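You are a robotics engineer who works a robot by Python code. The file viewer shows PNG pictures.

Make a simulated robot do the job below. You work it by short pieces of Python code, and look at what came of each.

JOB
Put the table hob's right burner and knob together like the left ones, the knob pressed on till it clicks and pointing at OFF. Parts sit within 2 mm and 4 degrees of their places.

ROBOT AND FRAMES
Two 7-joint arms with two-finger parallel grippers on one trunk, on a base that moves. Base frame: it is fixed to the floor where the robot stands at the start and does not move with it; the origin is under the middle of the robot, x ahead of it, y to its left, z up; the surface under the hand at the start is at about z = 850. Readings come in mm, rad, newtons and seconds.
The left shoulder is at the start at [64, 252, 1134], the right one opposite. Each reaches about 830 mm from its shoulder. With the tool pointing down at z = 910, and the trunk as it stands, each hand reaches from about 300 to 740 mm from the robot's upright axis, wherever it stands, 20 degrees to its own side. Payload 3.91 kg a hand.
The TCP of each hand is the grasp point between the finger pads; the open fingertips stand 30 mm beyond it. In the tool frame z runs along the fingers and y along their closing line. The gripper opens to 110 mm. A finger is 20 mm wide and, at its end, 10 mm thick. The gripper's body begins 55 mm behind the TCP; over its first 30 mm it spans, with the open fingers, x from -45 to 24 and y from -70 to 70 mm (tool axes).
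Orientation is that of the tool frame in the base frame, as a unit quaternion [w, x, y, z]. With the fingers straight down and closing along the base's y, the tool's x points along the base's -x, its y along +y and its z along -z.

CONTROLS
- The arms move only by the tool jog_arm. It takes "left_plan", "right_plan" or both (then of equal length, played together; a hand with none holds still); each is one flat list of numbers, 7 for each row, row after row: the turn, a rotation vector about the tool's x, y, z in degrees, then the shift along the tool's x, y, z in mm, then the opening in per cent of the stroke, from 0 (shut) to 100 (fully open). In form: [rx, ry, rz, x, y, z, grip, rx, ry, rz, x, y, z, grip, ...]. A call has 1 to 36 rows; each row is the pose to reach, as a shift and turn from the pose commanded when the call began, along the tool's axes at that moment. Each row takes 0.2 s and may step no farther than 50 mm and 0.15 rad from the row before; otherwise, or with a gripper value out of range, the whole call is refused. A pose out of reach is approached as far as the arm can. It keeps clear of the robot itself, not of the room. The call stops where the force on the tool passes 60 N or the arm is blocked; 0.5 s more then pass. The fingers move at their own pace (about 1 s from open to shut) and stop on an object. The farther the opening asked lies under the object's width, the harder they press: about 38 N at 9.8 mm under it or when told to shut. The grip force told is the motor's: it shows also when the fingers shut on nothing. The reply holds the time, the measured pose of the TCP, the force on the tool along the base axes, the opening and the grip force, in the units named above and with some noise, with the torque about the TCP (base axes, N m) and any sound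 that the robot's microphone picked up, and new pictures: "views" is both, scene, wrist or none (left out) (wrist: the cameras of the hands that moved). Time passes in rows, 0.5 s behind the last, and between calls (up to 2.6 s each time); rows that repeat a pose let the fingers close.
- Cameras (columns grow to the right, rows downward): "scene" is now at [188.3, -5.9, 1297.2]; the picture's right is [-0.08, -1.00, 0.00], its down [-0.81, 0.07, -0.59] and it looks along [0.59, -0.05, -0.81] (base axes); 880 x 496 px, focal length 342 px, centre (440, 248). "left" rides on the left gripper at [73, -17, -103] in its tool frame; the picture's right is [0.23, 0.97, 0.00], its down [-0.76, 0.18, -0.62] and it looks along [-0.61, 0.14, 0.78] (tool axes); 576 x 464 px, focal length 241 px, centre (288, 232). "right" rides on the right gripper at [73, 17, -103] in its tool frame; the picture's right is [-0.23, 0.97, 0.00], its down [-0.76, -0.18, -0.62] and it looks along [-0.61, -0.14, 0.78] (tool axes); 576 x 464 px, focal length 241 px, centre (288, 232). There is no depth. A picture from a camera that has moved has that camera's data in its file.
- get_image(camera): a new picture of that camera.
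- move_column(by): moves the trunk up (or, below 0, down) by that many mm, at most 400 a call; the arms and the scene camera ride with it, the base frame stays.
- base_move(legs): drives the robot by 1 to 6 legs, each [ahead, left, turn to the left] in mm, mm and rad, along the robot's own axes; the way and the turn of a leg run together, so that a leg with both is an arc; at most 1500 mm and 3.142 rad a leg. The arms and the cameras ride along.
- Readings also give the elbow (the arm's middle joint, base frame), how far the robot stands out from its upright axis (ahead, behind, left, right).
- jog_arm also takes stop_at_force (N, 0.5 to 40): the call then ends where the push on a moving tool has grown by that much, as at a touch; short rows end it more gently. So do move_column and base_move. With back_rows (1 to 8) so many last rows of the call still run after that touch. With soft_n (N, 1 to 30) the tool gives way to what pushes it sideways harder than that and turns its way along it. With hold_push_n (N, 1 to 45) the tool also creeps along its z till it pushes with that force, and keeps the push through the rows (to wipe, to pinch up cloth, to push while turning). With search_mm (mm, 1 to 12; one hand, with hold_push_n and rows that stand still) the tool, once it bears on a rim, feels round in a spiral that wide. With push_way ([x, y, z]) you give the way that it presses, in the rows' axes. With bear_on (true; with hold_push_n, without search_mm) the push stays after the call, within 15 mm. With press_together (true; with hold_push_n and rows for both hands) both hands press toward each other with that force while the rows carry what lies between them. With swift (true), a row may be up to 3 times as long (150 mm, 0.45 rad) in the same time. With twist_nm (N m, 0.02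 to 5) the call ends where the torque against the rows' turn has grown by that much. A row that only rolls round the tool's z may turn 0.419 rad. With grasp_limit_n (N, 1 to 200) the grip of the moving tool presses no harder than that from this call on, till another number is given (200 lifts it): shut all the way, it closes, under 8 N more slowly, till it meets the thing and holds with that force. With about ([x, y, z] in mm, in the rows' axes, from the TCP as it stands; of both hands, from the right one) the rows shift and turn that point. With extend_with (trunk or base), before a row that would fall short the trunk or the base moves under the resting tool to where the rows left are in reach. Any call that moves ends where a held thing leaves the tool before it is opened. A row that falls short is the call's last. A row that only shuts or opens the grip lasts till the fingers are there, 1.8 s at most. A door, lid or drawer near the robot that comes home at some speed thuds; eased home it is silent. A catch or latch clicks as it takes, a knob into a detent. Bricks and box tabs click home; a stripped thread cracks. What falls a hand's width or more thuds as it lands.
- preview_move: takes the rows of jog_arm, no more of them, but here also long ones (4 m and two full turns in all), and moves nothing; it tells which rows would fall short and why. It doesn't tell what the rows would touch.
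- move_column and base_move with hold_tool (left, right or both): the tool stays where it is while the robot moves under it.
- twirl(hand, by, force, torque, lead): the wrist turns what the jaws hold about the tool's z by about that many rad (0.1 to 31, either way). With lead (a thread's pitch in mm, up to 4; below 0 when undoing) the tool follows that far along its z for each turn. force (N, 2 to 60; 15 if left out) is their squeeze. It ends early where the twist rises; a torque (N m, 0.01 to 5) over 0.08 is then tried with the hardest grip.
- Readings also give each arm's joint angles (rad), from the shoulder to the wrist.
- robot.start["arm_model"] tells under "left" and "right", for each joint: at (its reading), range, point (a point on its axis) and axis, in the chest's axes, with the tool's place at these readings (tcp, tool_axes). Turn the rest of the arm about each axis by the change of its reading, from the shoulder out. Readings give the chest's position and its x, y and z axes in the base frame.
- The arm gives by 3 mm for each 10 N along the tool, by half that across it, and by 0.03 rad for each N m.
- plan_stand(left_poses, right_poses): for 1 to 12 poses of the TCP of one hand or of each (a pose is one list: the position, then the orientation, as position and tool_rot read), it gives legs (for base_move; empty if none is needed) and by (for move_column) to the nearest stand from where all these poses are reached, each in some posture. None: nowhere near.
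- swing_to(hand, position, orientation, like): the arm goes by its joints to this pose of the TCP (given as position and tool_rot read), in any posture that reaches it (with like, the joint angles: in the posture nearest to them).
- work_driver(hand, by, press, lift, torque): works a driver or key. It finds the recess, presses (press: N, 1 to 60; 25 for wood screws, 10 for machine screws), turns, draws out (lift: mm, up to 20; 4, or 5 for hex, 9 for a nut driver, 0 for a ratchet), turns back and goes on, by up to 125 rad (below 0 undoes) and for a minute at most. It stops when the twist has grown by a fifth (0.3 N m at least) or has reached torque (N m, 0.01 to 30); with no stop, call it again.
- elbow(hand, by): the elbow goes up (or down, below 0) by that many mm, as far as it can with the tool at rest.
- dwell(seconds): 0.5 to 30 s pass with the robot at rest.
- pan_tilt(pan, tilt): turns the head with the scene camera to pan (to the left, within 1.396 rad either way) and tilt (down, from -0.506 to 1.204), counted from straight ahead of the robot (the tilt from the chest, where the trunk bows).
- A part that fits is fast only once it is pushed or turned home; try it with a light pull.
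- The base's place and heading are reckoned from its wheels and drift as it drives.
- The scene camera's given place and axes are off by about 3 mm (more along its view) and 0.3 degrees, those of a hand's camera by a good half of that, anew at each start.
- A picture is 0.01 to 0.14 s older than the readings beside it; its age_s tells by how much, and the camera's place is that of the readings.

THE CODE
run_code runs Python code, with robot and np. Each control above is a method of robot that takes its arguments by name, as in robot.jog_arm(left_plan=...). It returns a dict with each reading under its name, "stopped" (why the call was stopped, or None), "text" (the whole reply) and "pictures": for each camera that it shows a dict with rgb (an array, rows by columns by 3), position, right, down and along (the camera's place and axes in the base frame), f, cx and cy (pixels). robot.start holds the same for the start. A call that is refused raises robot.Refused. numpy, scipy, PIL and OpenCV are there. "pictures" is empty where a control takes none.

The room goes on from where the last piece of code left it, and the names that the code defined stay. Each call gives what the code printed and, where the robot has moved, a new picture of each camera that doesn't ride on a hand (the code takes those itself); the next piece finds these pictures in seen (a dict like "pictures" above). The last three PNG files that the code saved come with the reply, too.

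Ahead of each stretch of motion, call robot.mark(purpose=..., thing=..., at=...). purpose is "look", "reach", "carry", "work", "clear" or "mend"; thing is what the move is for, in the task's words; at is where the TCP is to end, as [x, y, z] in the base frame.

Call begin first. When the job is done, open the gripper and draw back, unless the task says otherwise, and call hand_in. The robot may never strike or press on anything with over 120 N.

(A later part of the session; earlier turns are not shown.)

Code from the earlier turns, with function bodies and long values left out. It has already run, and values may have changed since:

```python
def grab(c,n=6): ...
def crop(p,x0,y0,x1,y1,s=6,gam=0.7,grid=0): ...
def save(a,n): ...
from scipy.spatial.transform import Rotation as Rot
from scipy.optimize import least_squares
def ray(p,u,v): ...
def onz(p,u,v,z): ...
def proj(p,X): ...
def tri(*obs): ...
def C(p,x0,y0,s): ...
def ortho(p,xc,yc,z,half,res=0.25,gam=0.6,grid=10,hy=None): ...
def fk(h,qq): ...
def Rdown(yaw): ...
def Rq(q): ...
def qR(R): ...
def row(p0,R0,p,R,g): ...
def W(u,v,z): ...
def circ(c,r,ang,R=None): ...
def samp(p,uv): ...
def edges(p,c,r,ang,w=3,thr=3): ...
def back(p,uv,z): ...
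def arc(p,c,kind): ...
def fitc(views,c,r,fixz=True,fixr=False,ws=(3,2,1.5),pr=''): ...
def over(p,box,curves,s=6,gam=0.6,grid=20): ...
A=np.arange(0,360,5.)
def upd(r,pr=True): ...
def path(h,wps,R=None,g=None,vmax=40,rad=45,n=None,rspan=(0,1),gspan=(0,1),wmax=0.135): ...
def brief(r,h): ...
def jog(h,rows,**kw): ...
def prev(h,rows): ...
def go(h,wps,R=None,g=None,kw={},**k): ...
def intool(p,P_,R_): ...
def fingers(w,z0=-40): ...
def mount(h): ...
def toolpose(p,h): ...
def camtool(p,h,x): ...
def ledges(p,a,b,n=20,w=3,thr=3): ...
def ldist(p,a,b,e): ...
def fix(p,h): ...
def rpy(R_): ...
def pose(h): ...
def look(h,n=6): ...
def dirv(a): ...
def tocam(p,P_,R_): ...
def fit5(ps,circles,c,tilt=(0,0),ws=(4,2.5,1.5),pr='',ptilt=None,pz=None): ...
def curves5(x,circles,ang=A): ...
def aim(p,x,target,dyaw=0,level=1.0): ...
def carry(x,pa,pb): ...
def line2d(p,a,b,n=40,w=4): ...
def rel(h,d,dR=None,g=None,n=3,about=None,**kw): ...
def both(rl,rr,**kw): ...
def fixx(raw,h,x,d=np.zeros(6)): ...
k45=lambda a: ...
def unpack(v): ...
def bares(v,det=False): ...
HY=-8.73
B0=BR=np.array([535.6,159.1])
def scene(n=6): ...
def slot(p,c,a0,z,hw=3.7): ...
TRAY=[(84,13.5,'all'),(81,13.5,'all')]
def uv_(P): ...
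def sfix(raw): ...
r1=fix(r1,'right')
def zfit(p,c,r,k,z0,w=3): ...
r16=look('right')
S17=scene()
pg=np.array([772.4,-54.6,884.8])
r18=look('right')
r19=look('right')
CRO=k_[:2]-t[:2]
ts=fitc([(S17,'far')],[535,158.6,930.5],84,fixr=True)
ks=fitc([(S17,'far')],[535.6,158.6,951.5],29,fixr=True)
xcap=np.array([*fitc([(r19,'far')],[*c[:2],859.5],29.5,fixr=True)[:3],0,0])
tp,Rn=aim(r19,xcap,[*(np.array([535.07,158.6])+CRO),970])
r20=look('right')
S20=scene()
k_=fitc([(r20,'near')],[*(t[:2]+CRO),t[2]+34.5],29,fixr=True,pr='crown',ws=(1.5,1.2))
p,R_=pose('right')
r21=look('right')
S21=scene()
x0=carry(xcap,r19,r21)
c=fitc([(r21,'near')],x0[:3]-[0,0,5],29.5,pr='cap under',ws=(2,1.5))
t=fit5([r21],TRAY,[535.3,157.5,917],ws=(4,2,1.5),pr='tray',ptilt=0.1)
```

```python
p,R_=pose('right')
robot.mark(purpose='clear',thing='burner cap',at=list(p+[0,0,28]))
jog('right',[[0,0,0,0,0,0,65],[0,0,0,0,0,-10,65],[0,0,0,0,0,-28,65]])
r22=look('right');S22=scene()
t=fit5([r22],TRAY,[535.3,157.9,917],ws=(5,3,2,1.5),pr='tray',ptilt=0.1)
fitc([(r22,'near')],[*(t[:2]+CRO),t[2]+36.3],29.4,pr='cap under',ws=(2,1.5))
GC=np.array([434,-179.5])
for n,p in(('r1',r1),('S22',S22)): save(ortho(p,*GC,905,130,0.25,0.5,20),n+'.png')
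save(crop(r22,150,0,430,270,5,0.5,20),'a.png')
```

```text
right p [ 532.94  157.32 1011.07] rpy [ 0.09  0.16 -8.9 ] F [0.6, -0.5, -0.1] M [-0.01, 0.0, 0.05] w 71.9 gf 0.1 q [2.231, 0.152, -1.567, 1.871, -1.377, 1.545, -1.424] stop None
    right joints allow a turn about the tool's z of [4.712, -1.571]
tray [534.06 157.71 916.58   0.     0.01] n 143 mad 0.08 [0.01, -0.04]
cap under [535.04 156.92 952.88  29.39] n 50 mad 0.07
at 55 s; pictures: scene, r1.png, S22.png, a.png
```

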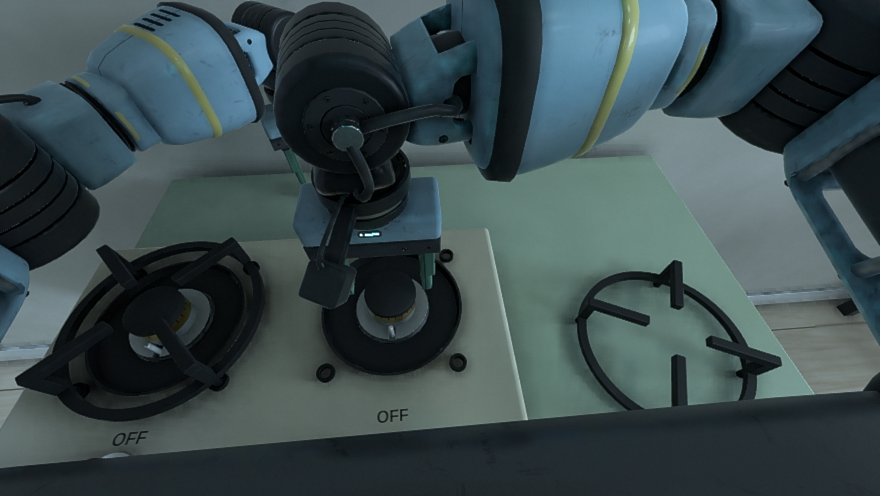

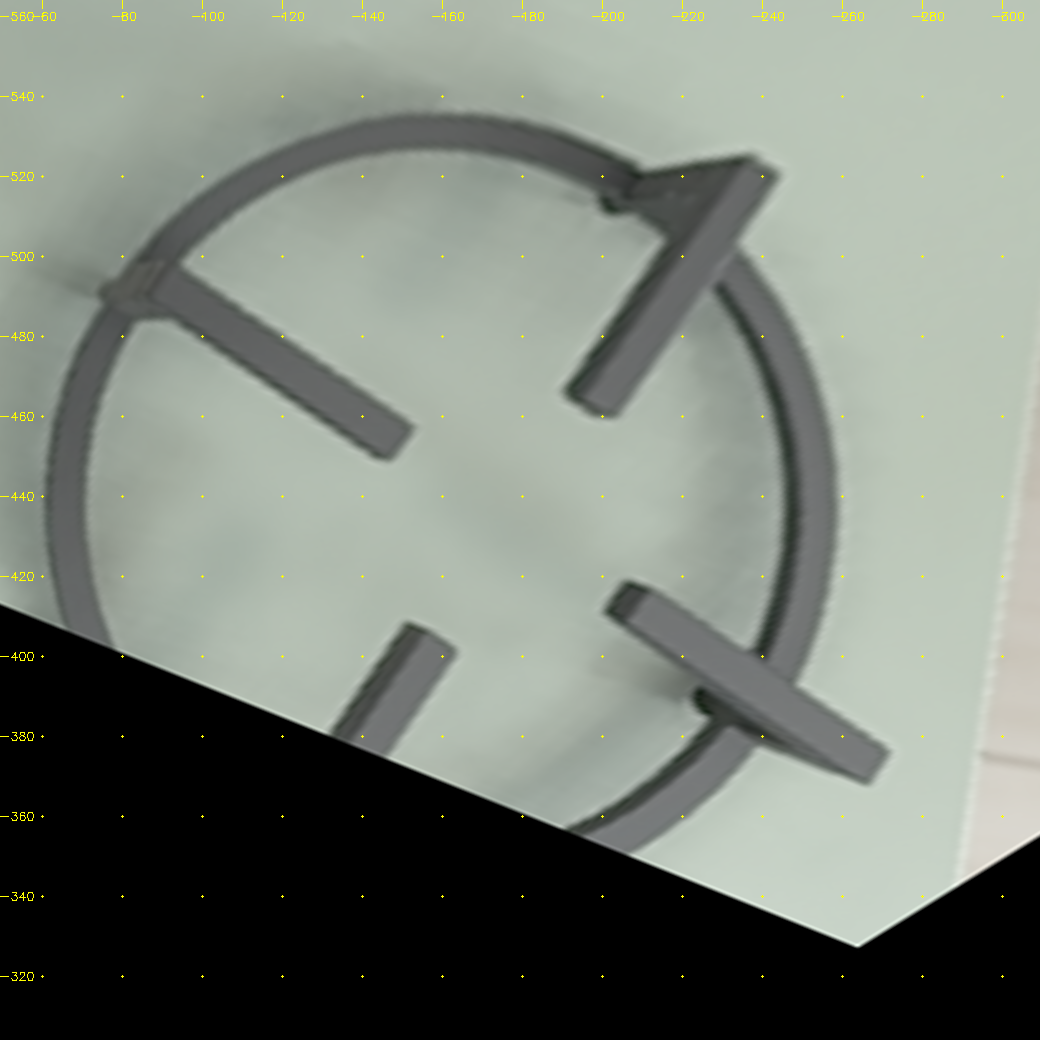

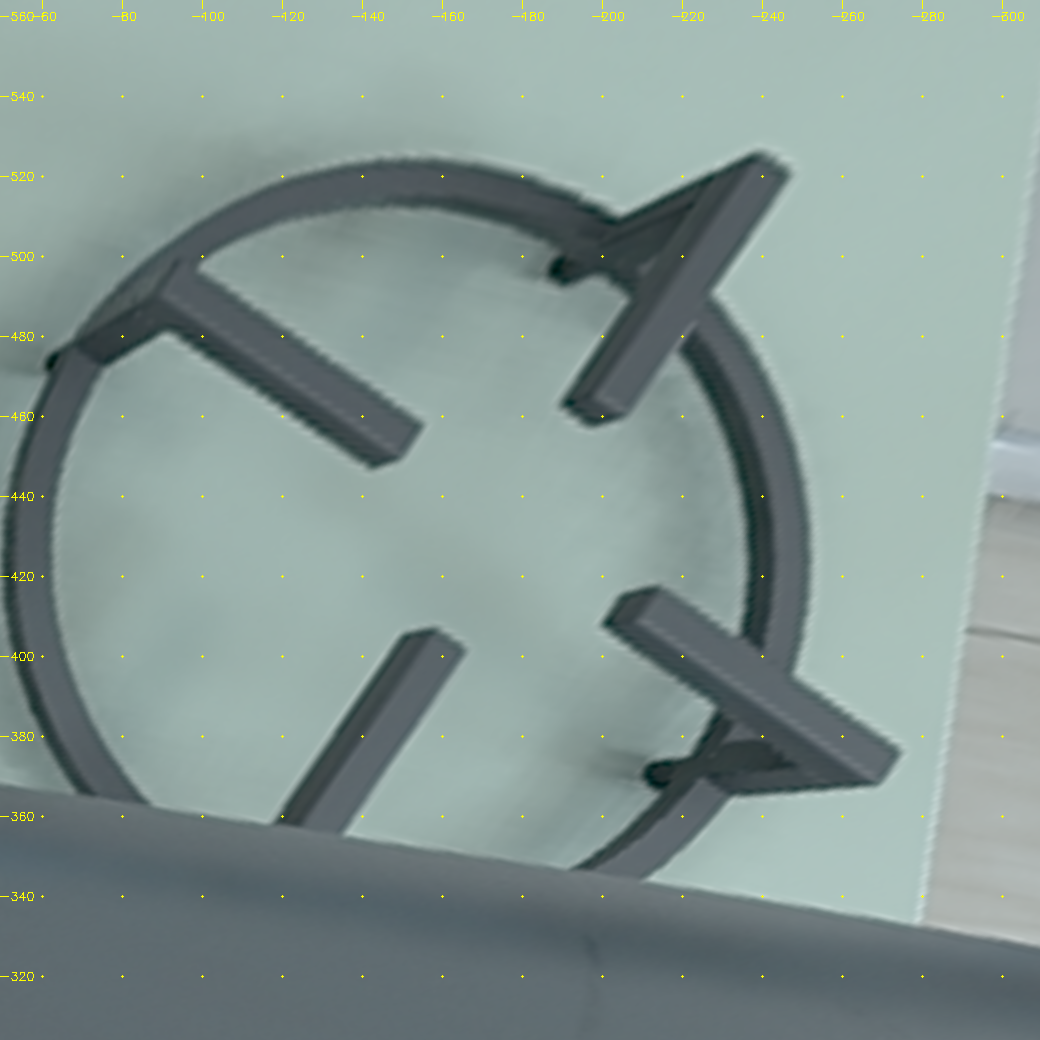

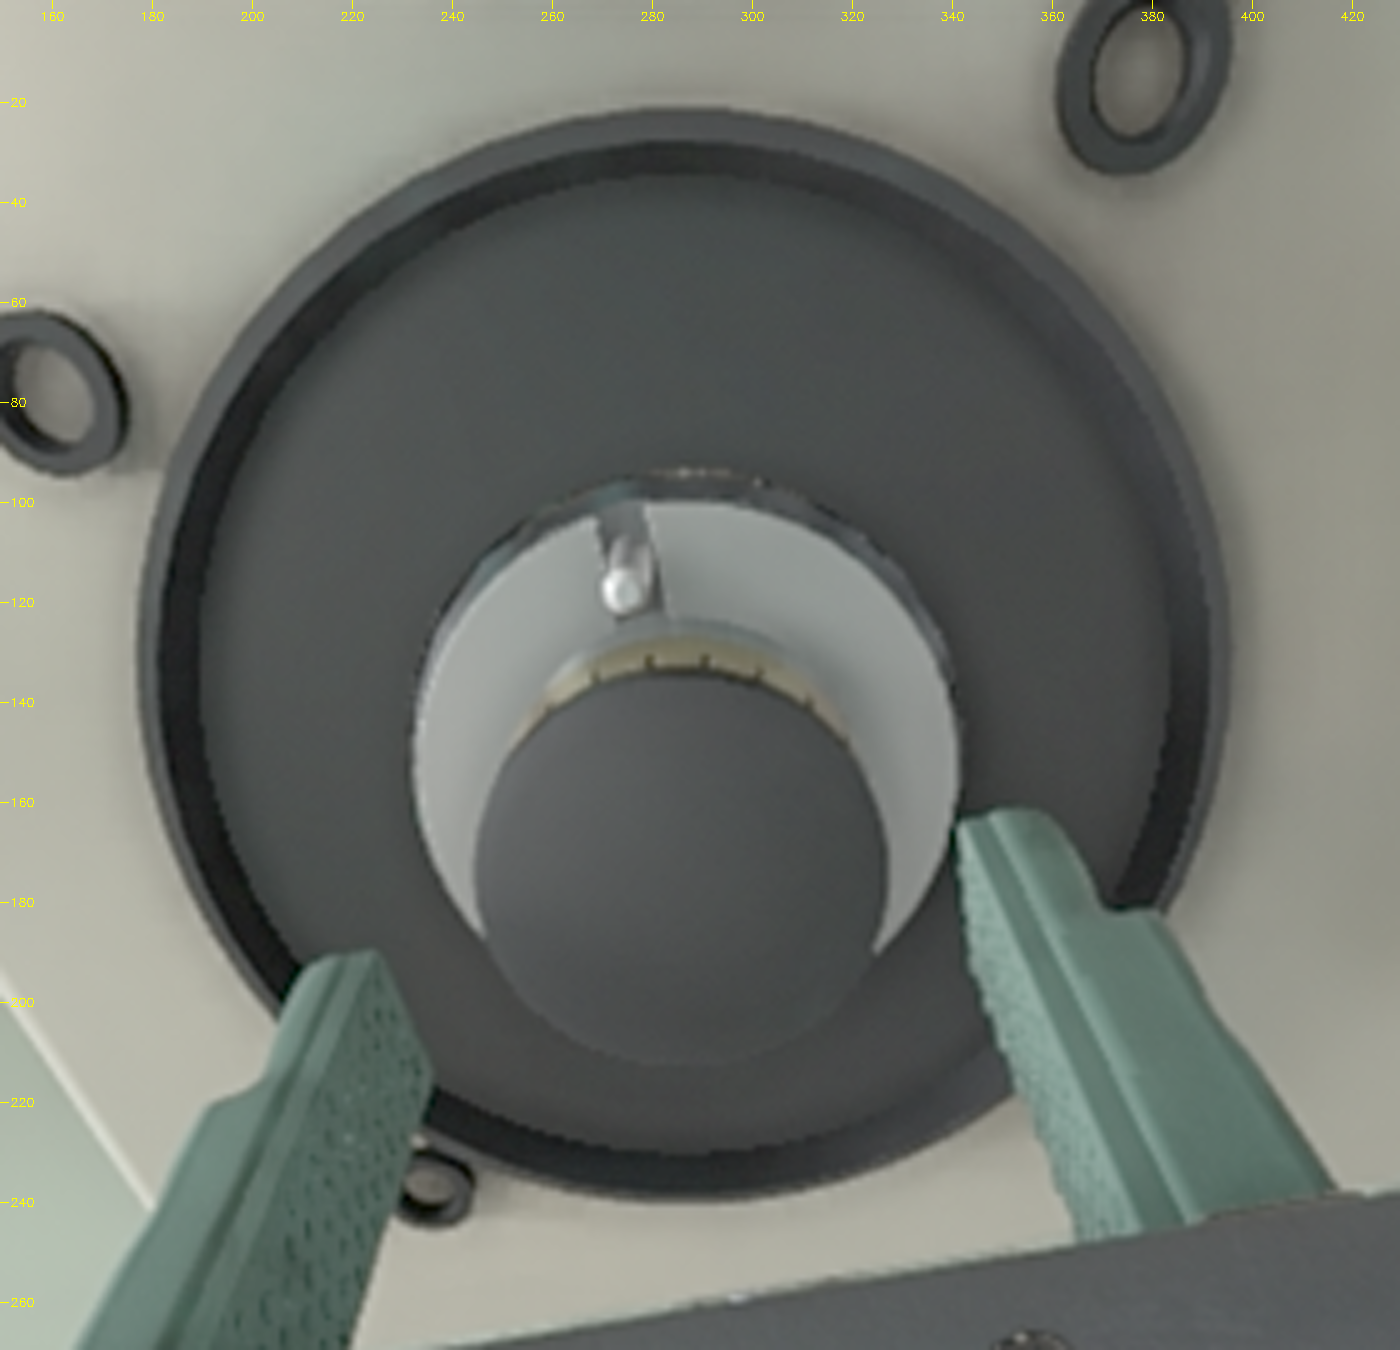

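```python
GC=np.array([433.3,-178.8]);GA=-34.3
pg=np.array([*GC,0])+47*dirv(GA)
p0,R0_=pose('right')
print(prev('right',[row(p0,R0_,pg+[0,0,922],Rdown(GA),30),row(p0,R0_,pg+[0,0,1050],Rdown(GA),30),row(p0,R0_,np.array([*BR,1050])+47*dirv(HY-45),Rdown(HY-45),30),row(p0,R0_,np.array([*BR,990])+47*dirv(HY-45),Rdown(HY-45),30)]))
robot.mark(purpose='reach',thing='pan grate',at=list(pg+[0,0,922]))
go('right',[pg+[5,15,1011],pg+[0,0,958]],Rdown(GA),27,rad=55,rspan=(0,0.9),gspan=(0,0.7))
r23=look('right');S23=scene()
save(ortho(r23,*GC,907,130,0.2,0.5,20),'a.png');save(crop(r23,0,0,576,300,3,0.5,20),'b.png')
```

```text
every row is in reach
right p [ 472.65 -204.83  960.  ] rpy [ -0.25  -0.18 -34.29] F [0.3, 0.2, -0.7] M [0.0, -0.02, -0.01] w 30.1 gf 0.2 q [2.14, 1.326, -1.648, 2.299, -1.539, 1.576, -1.726] stop None
    right joints allow a turn about the tool's z of [4.712, -1.222]
at 58 s; pictures: scene, a.png, b.png
```

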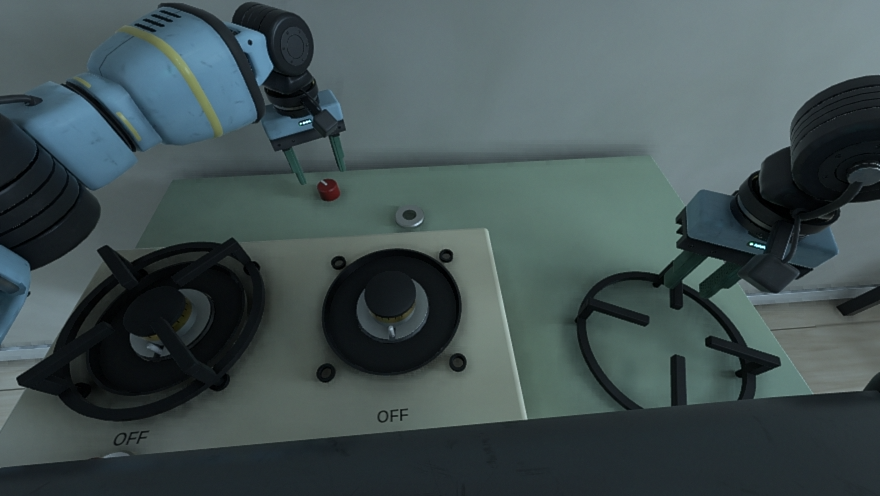

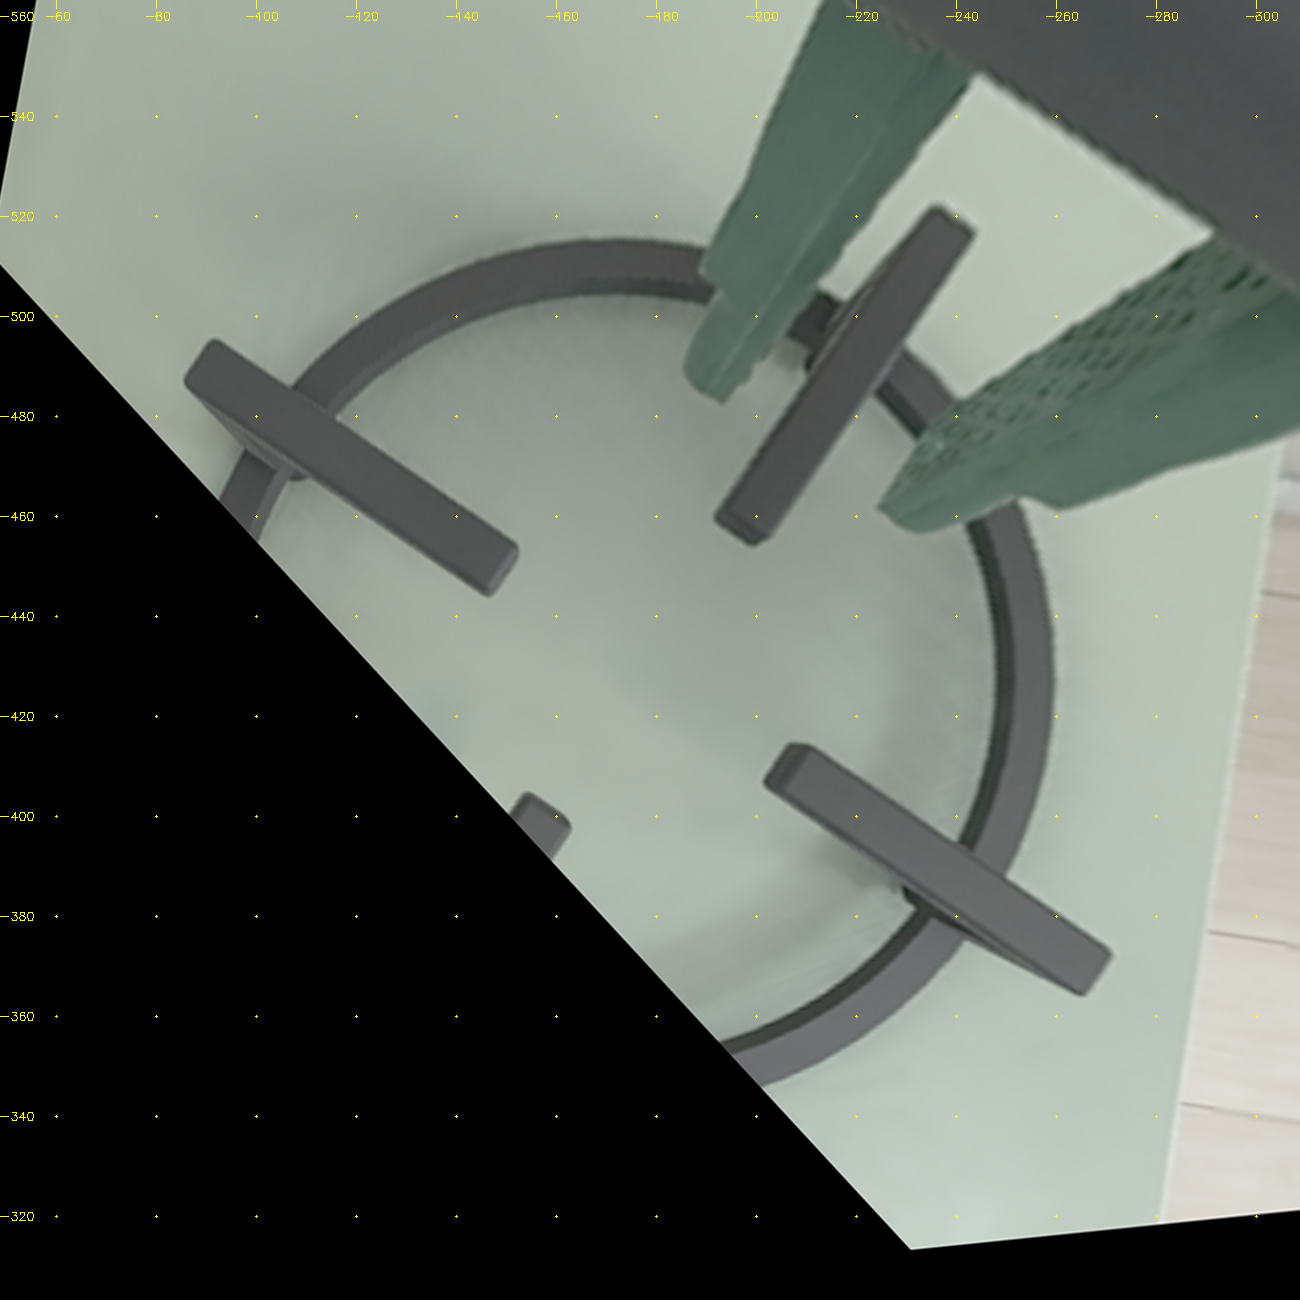

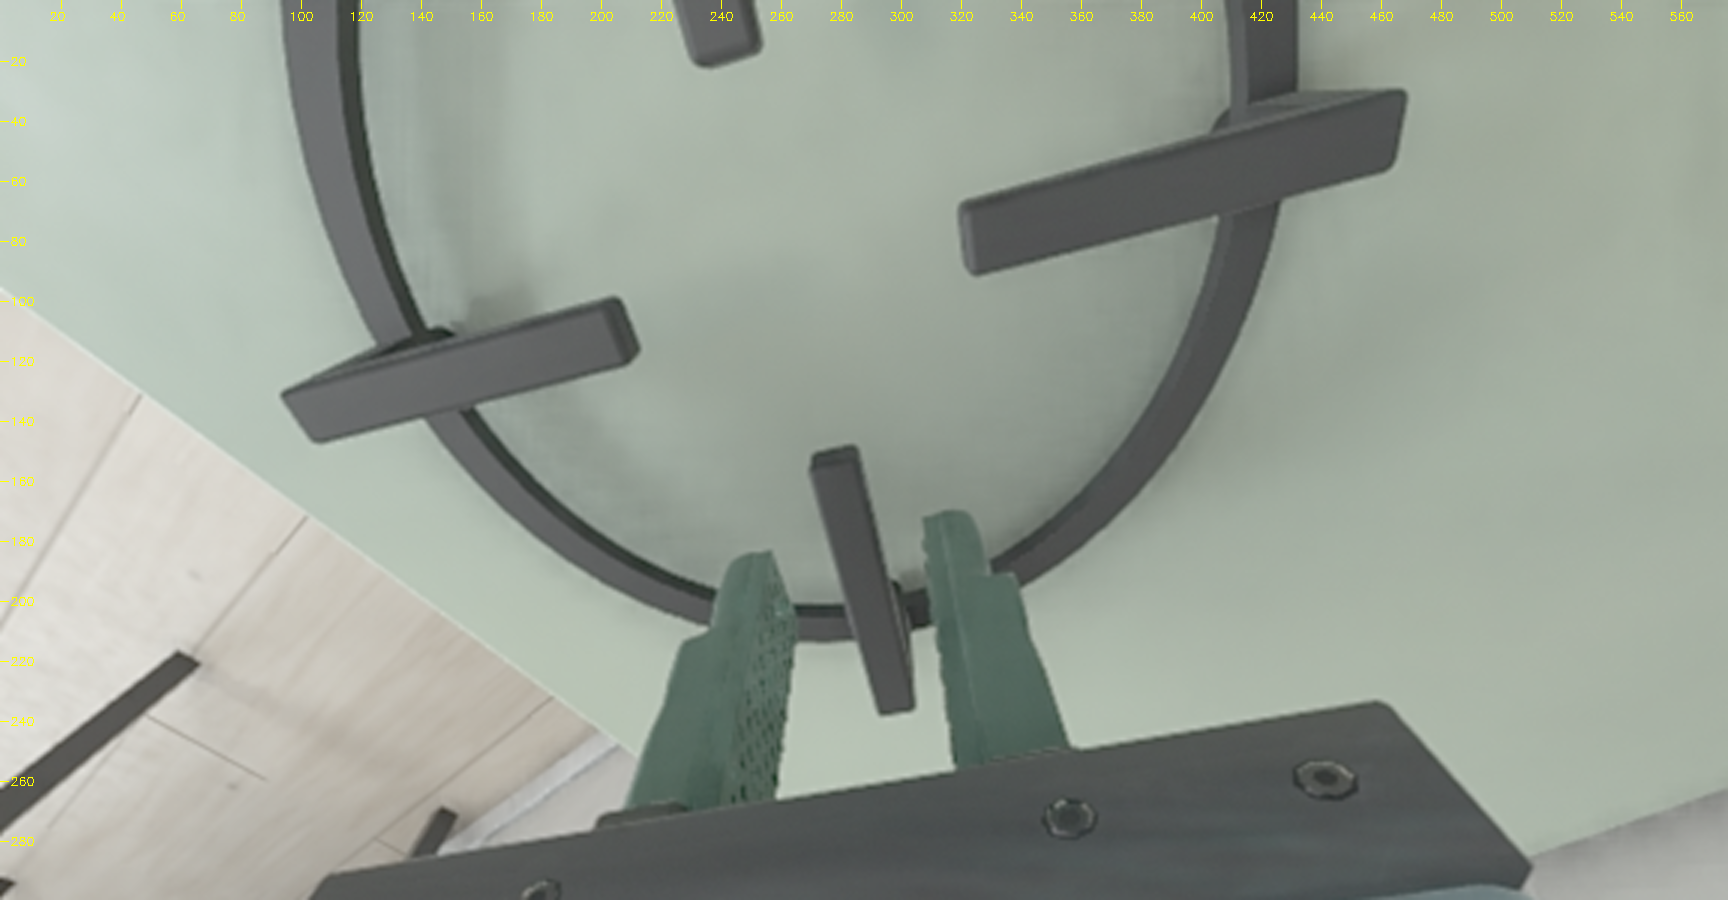

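```python
GC=np.array([429.9,-178.55]);GA=-34.37;GZ=907.4
ra=np.r_[np.arange(-130,-100,2.),np.arange(-80,-32,2.),np.arange(22,80,2.),np.arange(98,104,2.)]
for z in(862,865,868): fitc([(r23,ra+GA)],[*GC,z],108,pr='ring',ws=(5,2,1.5))
GP=dict(hw=4.6,ro=108.7,rr=108.,zr=-42.)
def gsegs(q,G):
    out=[]
    for a in(0,90,180,270):
        d,n=dirv(a),dirv(a+90);cn=q['position']@n
        for sg_ in(-1,1):
            if sg_*cn<G['hw']: out.append(((62 if a==0 else 41)*d+sg_*G['hw']*n,104*d+sg_*G['hw']*n))
        if q['position']@d<G['ro']: out.append((G['ro']*d-3*n,G['ro']*d+3*n))
    return out
def GRot(x): return Rot.from_rotvec([x[3],x[4],0],degrees=True)*Rot.from_euler('z',x[5],degrees=True)
def inimg(p,e): H,Wd=p['rgb'].shape[:2];return e[(e[:,0]>3)&(e[:,0]<Wd-3)&(e[:,1]>3)&(e[:,1]<H-3)]
def fitg(p,x,ws=(4,2.5,1.5),shape=False,ra=ra,pr=''):
    v=np.r_[x,[GP[k] for k in GP]];fr=[0,1,5,6,7,8,9] if shape else list(range(6))
    for w in ws:
        q=tocam(p,v[:3],GRot(v));G=dict(zip(GP,v[6:]));q0=q
        E=[inimg(p,ledges(q,a,b,n=max(4,int(np.linalg.norm(a-b)/3)),w=w)) for a,b in gsegs(q0,G)];Er=edges(q,[0,0,G['zr']],G['rr'],ra,w)
        def res(y):
            u=v.copy();u[fr]=y;q=tocam(p,u[:3],GRot(u));G=dict(zip(GP,u[6:]))
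            return np.concatenate([ldist(q,a,b,e)*0.6 for (a,b),e in zip(gsegs(q0,G),E)]+[np.linalg.norm(back(q,Er,G['zr'])[:,:2],axis=1)-G['rr']])
        s=least_squares(res,v[fr],loss='cauchy',f_scale=0.4);v[fr]=s.x
    print(pr,v,len(s.fun),'mad %.2f'%np.median(abs(s.fun)))
    if shape: GP.update(zip(GP,v[6:]))
    return v[:6]
def gcurves(x):
    R_=GRot(x);o=[circ([0,0,GP['zr']],GP['rr'],np.arange(0,360,3.))];l=[];f=[]
    for a in(0,90,180,270):
        d,n=dirv(a),dirv(a+90)
        for sg_ in(-1,1): l.append(np.linspace(37*d+sg_*GP['hw']*n,GP['ro']*d+sg_*GP['hw']*n,15))
        f.append(circ(103.2*d+[0,0,-60],4,np.arange(0,360,30.)))
    return [x[:3]+R_.apply(c) for c in(o[0],np.vstack(l),np.vstack(f))]
xg=fitg(r23,[*GC,GZ,0,0,GA],shape=True,pr='shape');xg=fitg(r23,xg,pr='pose')
fitg(r1,[433.3,-178.8,GZ,0,0,GA],pr='r1');fitg(S22,[433.3,-180,GZ,0,0,GA],pr='S22',ra=np.arange(-120,50,2.))
pg=np.array([*xg[:2],GZ-14+30])+48*dirv(xg[5])
go('right',[pg],Rdown(xg[5]),22,n=4)
jog('right',[[0,0,0,0,0,0,0]]*2)
r24=look('right');xg=fitg(r24,xg,ws=(6,3,1.5),pr='gripped')
save(over(r24,(0,0,576,300),gcurves(xg),3,0.5),'a.png')
```

```text
ring [ 430.07 -179.29  862.    112.41] n 67 mad 0.07
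ring [ 429.98 -178.83  865.    110.73] n 67 mad 0.08
ring [ 429.86 -178.38  868.    109.07] n 67 mad 0.08
shape [ 429.85 -178.23  907.4     0.      0.    -34.33    5.8   109.18  108.51  -38.41] 135 mad 0.06
pose [ 429.89 -178.19  907.39   -0.02    0.04  -34.35    5.8   109.18  108.51  -38.41] 136 mad 0.06
r1 [ 433.37 -178.47  905.65   -0.08    0.18  -34.29    5.8   109.18  108.51  -38.41] 134 mad 0.07
S22 [ 432.99 -179.63  907.09   -0.08    0.11  -34.4     5.8   109.18  108.51  -38.41] 145 mad 0.06
right p [ 470.04 -206.71  923.07] rpy [  0.01  -0.06 -34.29] F [0.1, 0.5, -0.8] M [-0.02, -0.03, 0.03] w 23.9 gf 0.0 q [2.054, 1.337, -1.688, 2.302, -1.634, 1.496, -1.73] stop None
    right joints allow a turn about the tool's z of [4.712, -1.222]
right p [ 470.09 -206.54  923.17] rpy [  0.04  -0.06 -34.48] F [1.5, 0.1, 0.4] M [0.01, -0.01, -0.1] w 11.8 gf 38.1 q [2.054, 1.337, -1.686, 2.302, -1.634, 1.496, -1.726] stop None
    left_mean force [0.12, 0.04, 0.06]
    right_mean force [0.46, 0.59, 0.07]
    right joints allow a turn about the tool's z of [4.712, -1.222]
gripped [ 430.33 -179.27  908.18   -0.05   -0.02  -34.56    5.8   109.18  108.51  -38.41] 125 mad 0.05
at 60 s; pictures: scene, a.png
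```

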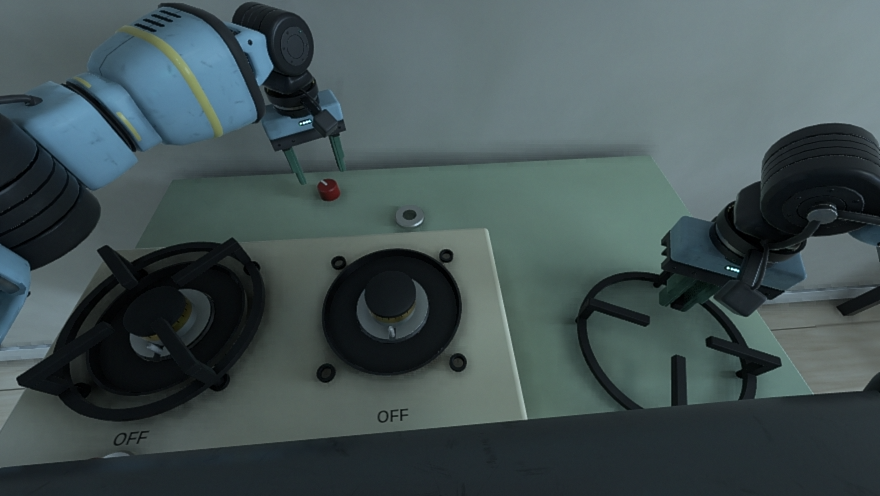

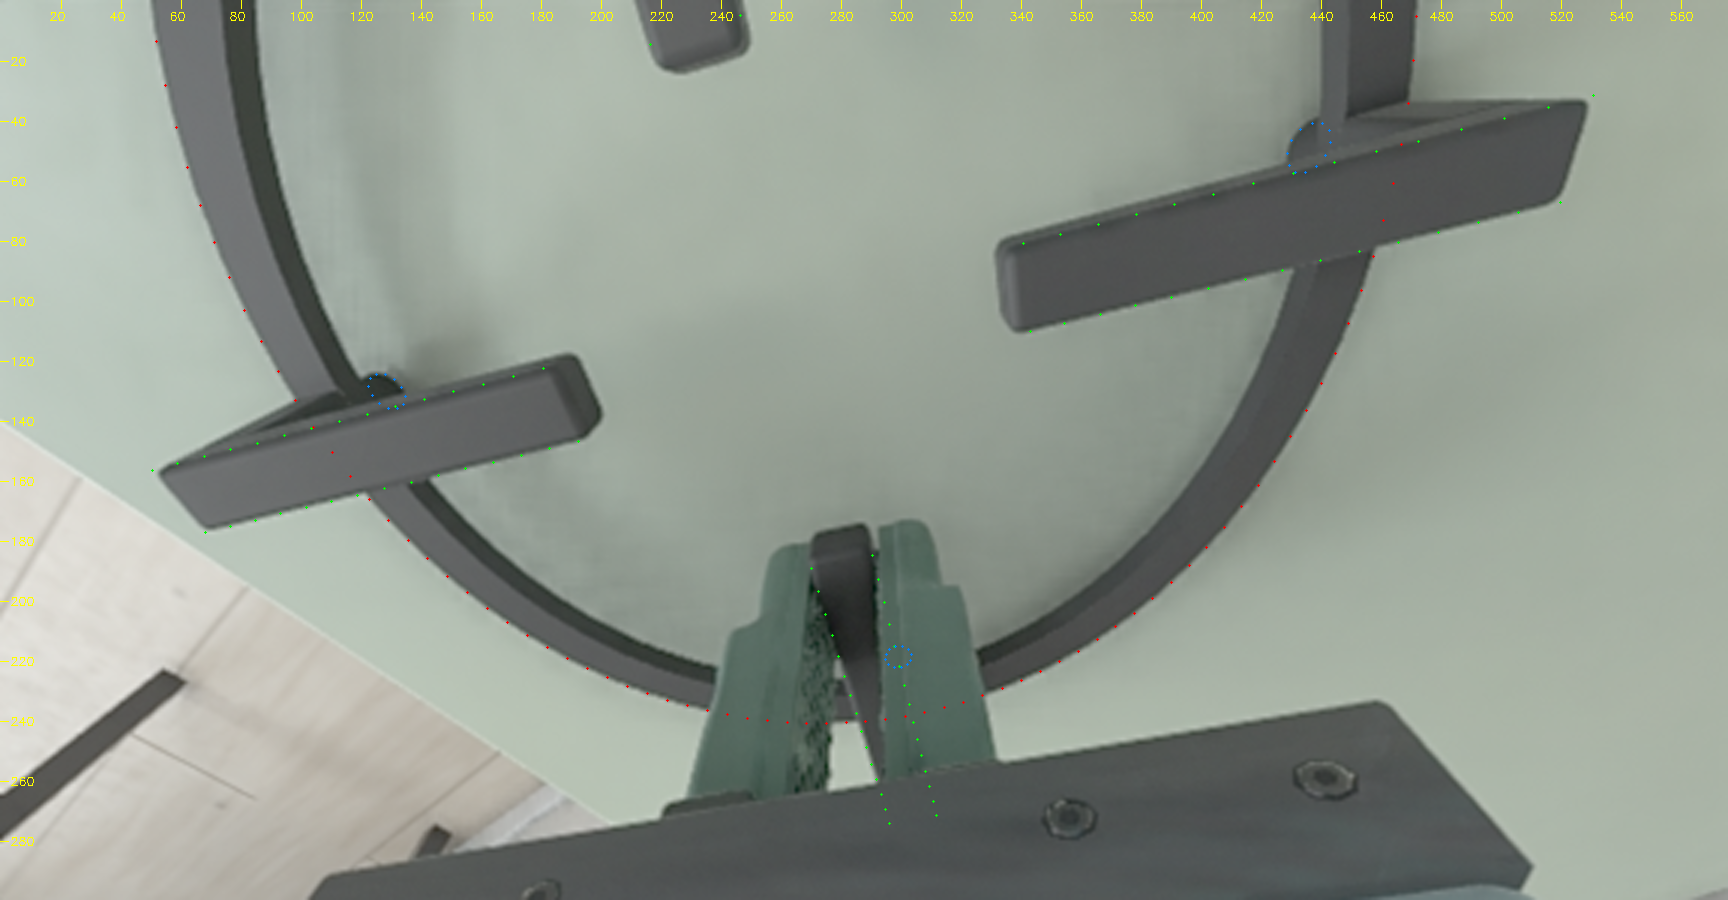

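```python
tp,Rn=aim(r24,xg,[*BR,977.5],dyaw=HY-45-xg[5])
robot.mark(purpose='carry',thing='pan grate',at=list(tp))
go('right',[r24['P']+[0,0,75]],r24['R'],0,n=5)
r25=look('right');x0=carry(xg,r24,r25);print(x0)
xg2=fitg(r25,[*x0,xg[5]],ws=(10,6,3,1.5),pr='lifted')
save(over(r25,(0,0,576,300),gcurves(xg2),3,0.5),'a.png')
```

```text
right p [ 471.21 -206.17  999.12] rpy [  0.09  -0.04 -34.16] F [1.0, -0.4, -7.5] M [-0.18, -0.26, 0.0] w 11.6 gf 38.3 q [2.241, 1.326, -1.613, 2.293, -1.431, 1.653, -1.728] stop None
    right joints allow a turn about the tool's z of [4.712, -1.222]
[ 431.29 -179.1   984.16   -0.     -0.03]
lifted [ 430.99 -179.26  977.78   -3.8    -5.69  -33.96    5.8   109.18  108.51  -38.41] 130 mad 0.06
at 62 s; pictures: scene, a.png
```

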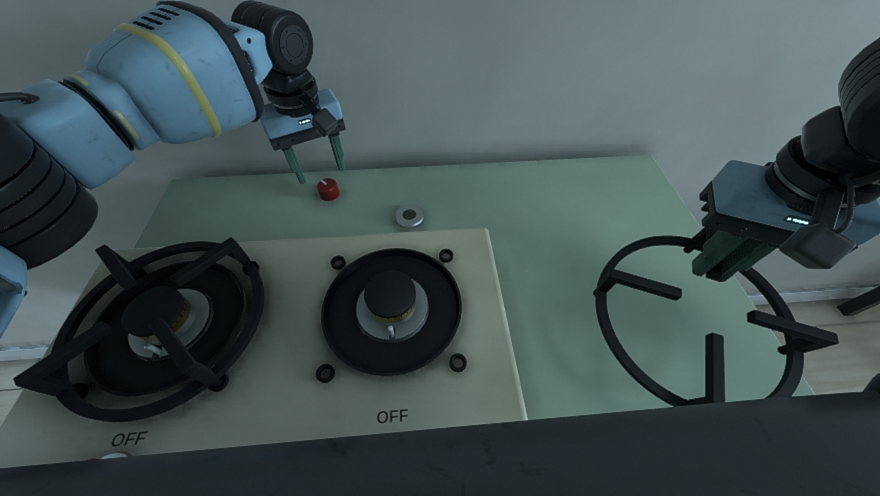

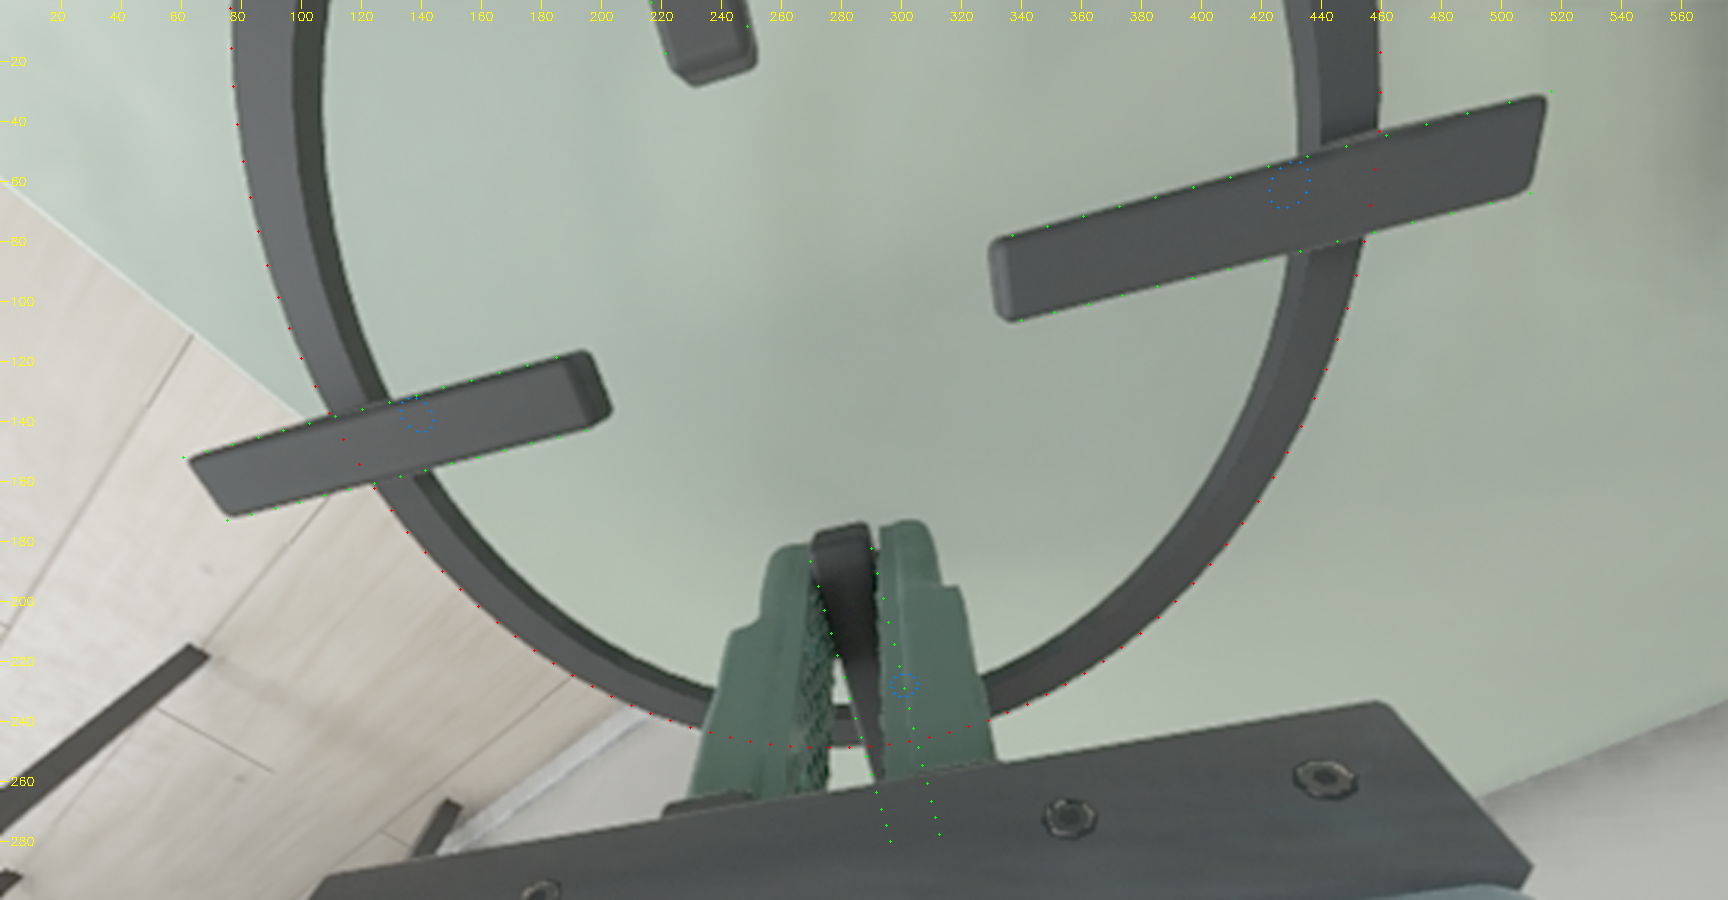

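```python
for i in range(3):
    r26=look('right',3);xg3=fitg(r26,xg2,ws=(10,6,3,1.5),pr='again');print(robot.get_image(camera='right')['taken'])
save(over(r26,(0,0,576,300),gcurves(xg3),3,0.5),'a.png')
```

```text
again [ 430.99 -179.27  977.78   -3.79   -5.7   -33.96    5.8   109.18  108.51  -38.41] 130 mad 0.06

again [ 430.99 -179.27  977.77   -3.8    -5.7   -33.96    5.8   109.18  108.51  -38.41] 130 mad 0.06

again [ 430.99 -179.26  977.78   -3.8    -5.69  -33.96    5.8   109.18  108.51  -38.41] 131 mad 0.06
at 62 s; pictures: a.png
```

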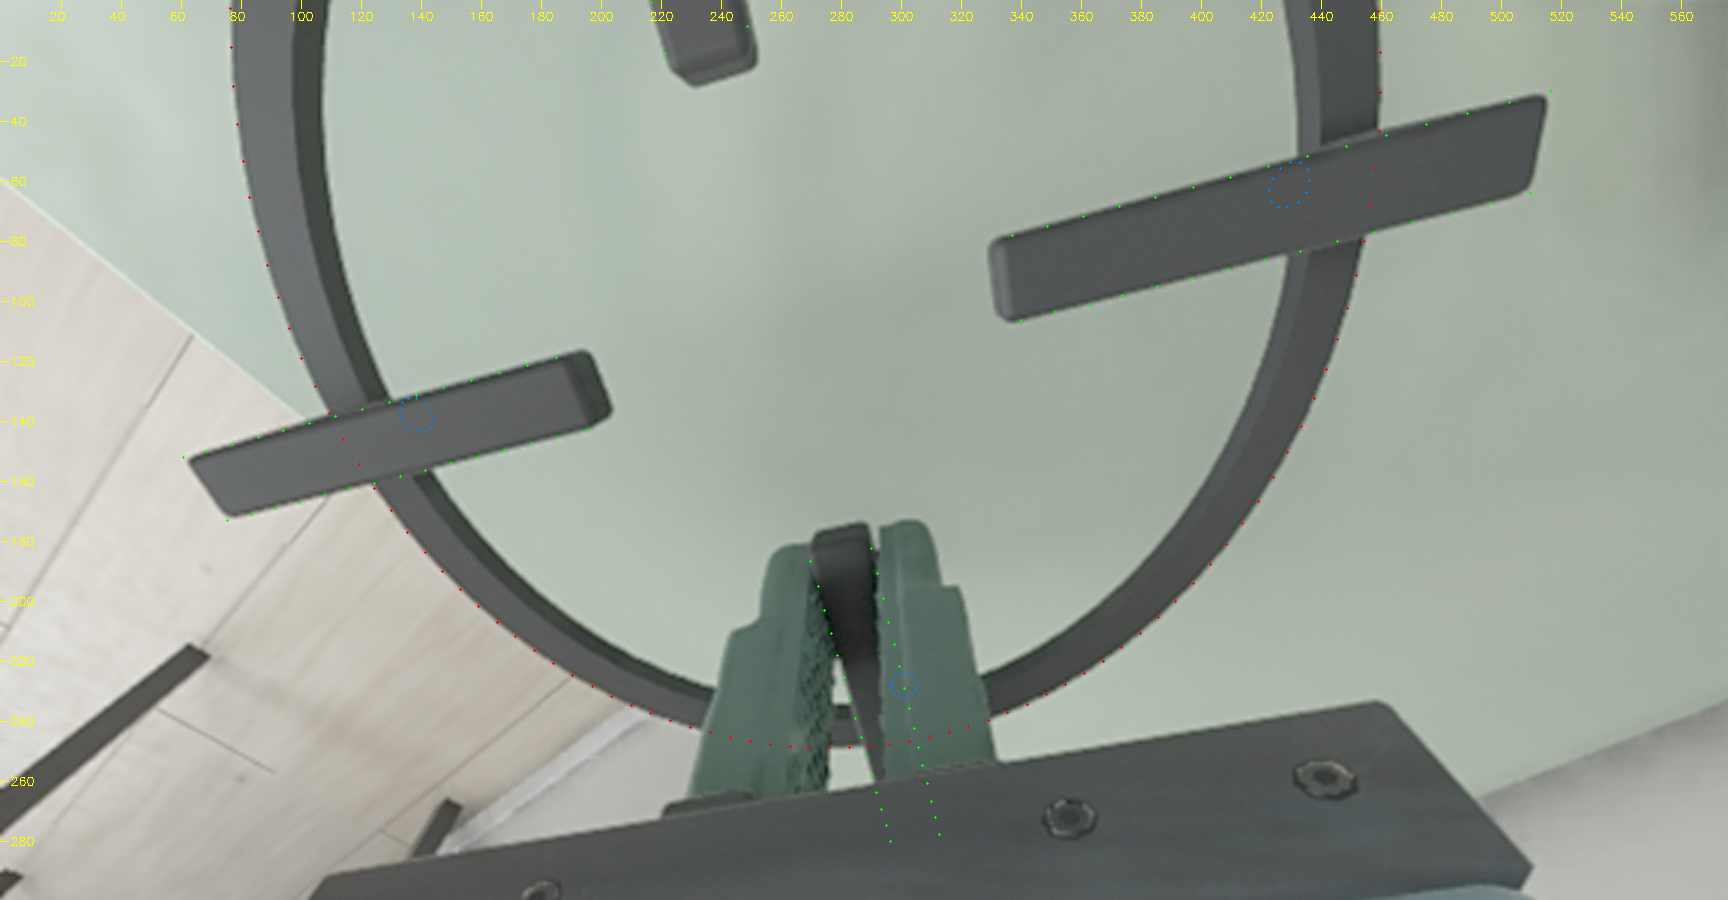

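```python
def gent(h,wps,R,n,rad=50):
    fine=path(h,wps,R,None,rad=rad,n=400);t=np.arange(1,n+1)/n;s=0.5-0.5*np.cos(np.pi*t)
    fine=np.vstack([np.r_[np.zeros(6),fine[0,6]],fine]);return np.stack([np.interp(s*400,np.arange(401),fine[:,j]) for j in range(7)],1)
tp,Rn=aim(r26,xg3,[462,-80,1048],dyaw=-7)
rows=gent('right',[r26['P']+[4,14,55],tp],Rn,10);print(prev('right',rows))
jog('right',rows)
r27=look('right');x0=carry(xg3,r26,r27);print(x0)
xg4=fitg(r27,[*x0,xg3[5]-7],ws=(10,6,3,1.5),pr='now')
save(over(r27,(0,0,576,300),gcurves(xg4),3,0.5),'a.png')
```

```text
every row is in reach
right p [ 501.5  -112.52 1062.89] rpy [  0.01   6.6  -41.16] F [1.0, -0.1, -7.4] M [-0.25, -0.25, 0.0] w 11.6 gf 38.2 q [2.337, 1.004, -1.541, 2.154, -1.166, 1.695, -1.386] stop None
    right joints allow a turn about the tool's z of [4.538, -1.571]
[ 463.24  -79.52 1047.28   -0.15   -0.14]
now [ 462.98  -79.53 1042.22   -3.51   -4.15  -40.93    5.8   109.18  108.51  -38.41] 168 mad 0.06
at 64 s; pictures: scene, a.png
```

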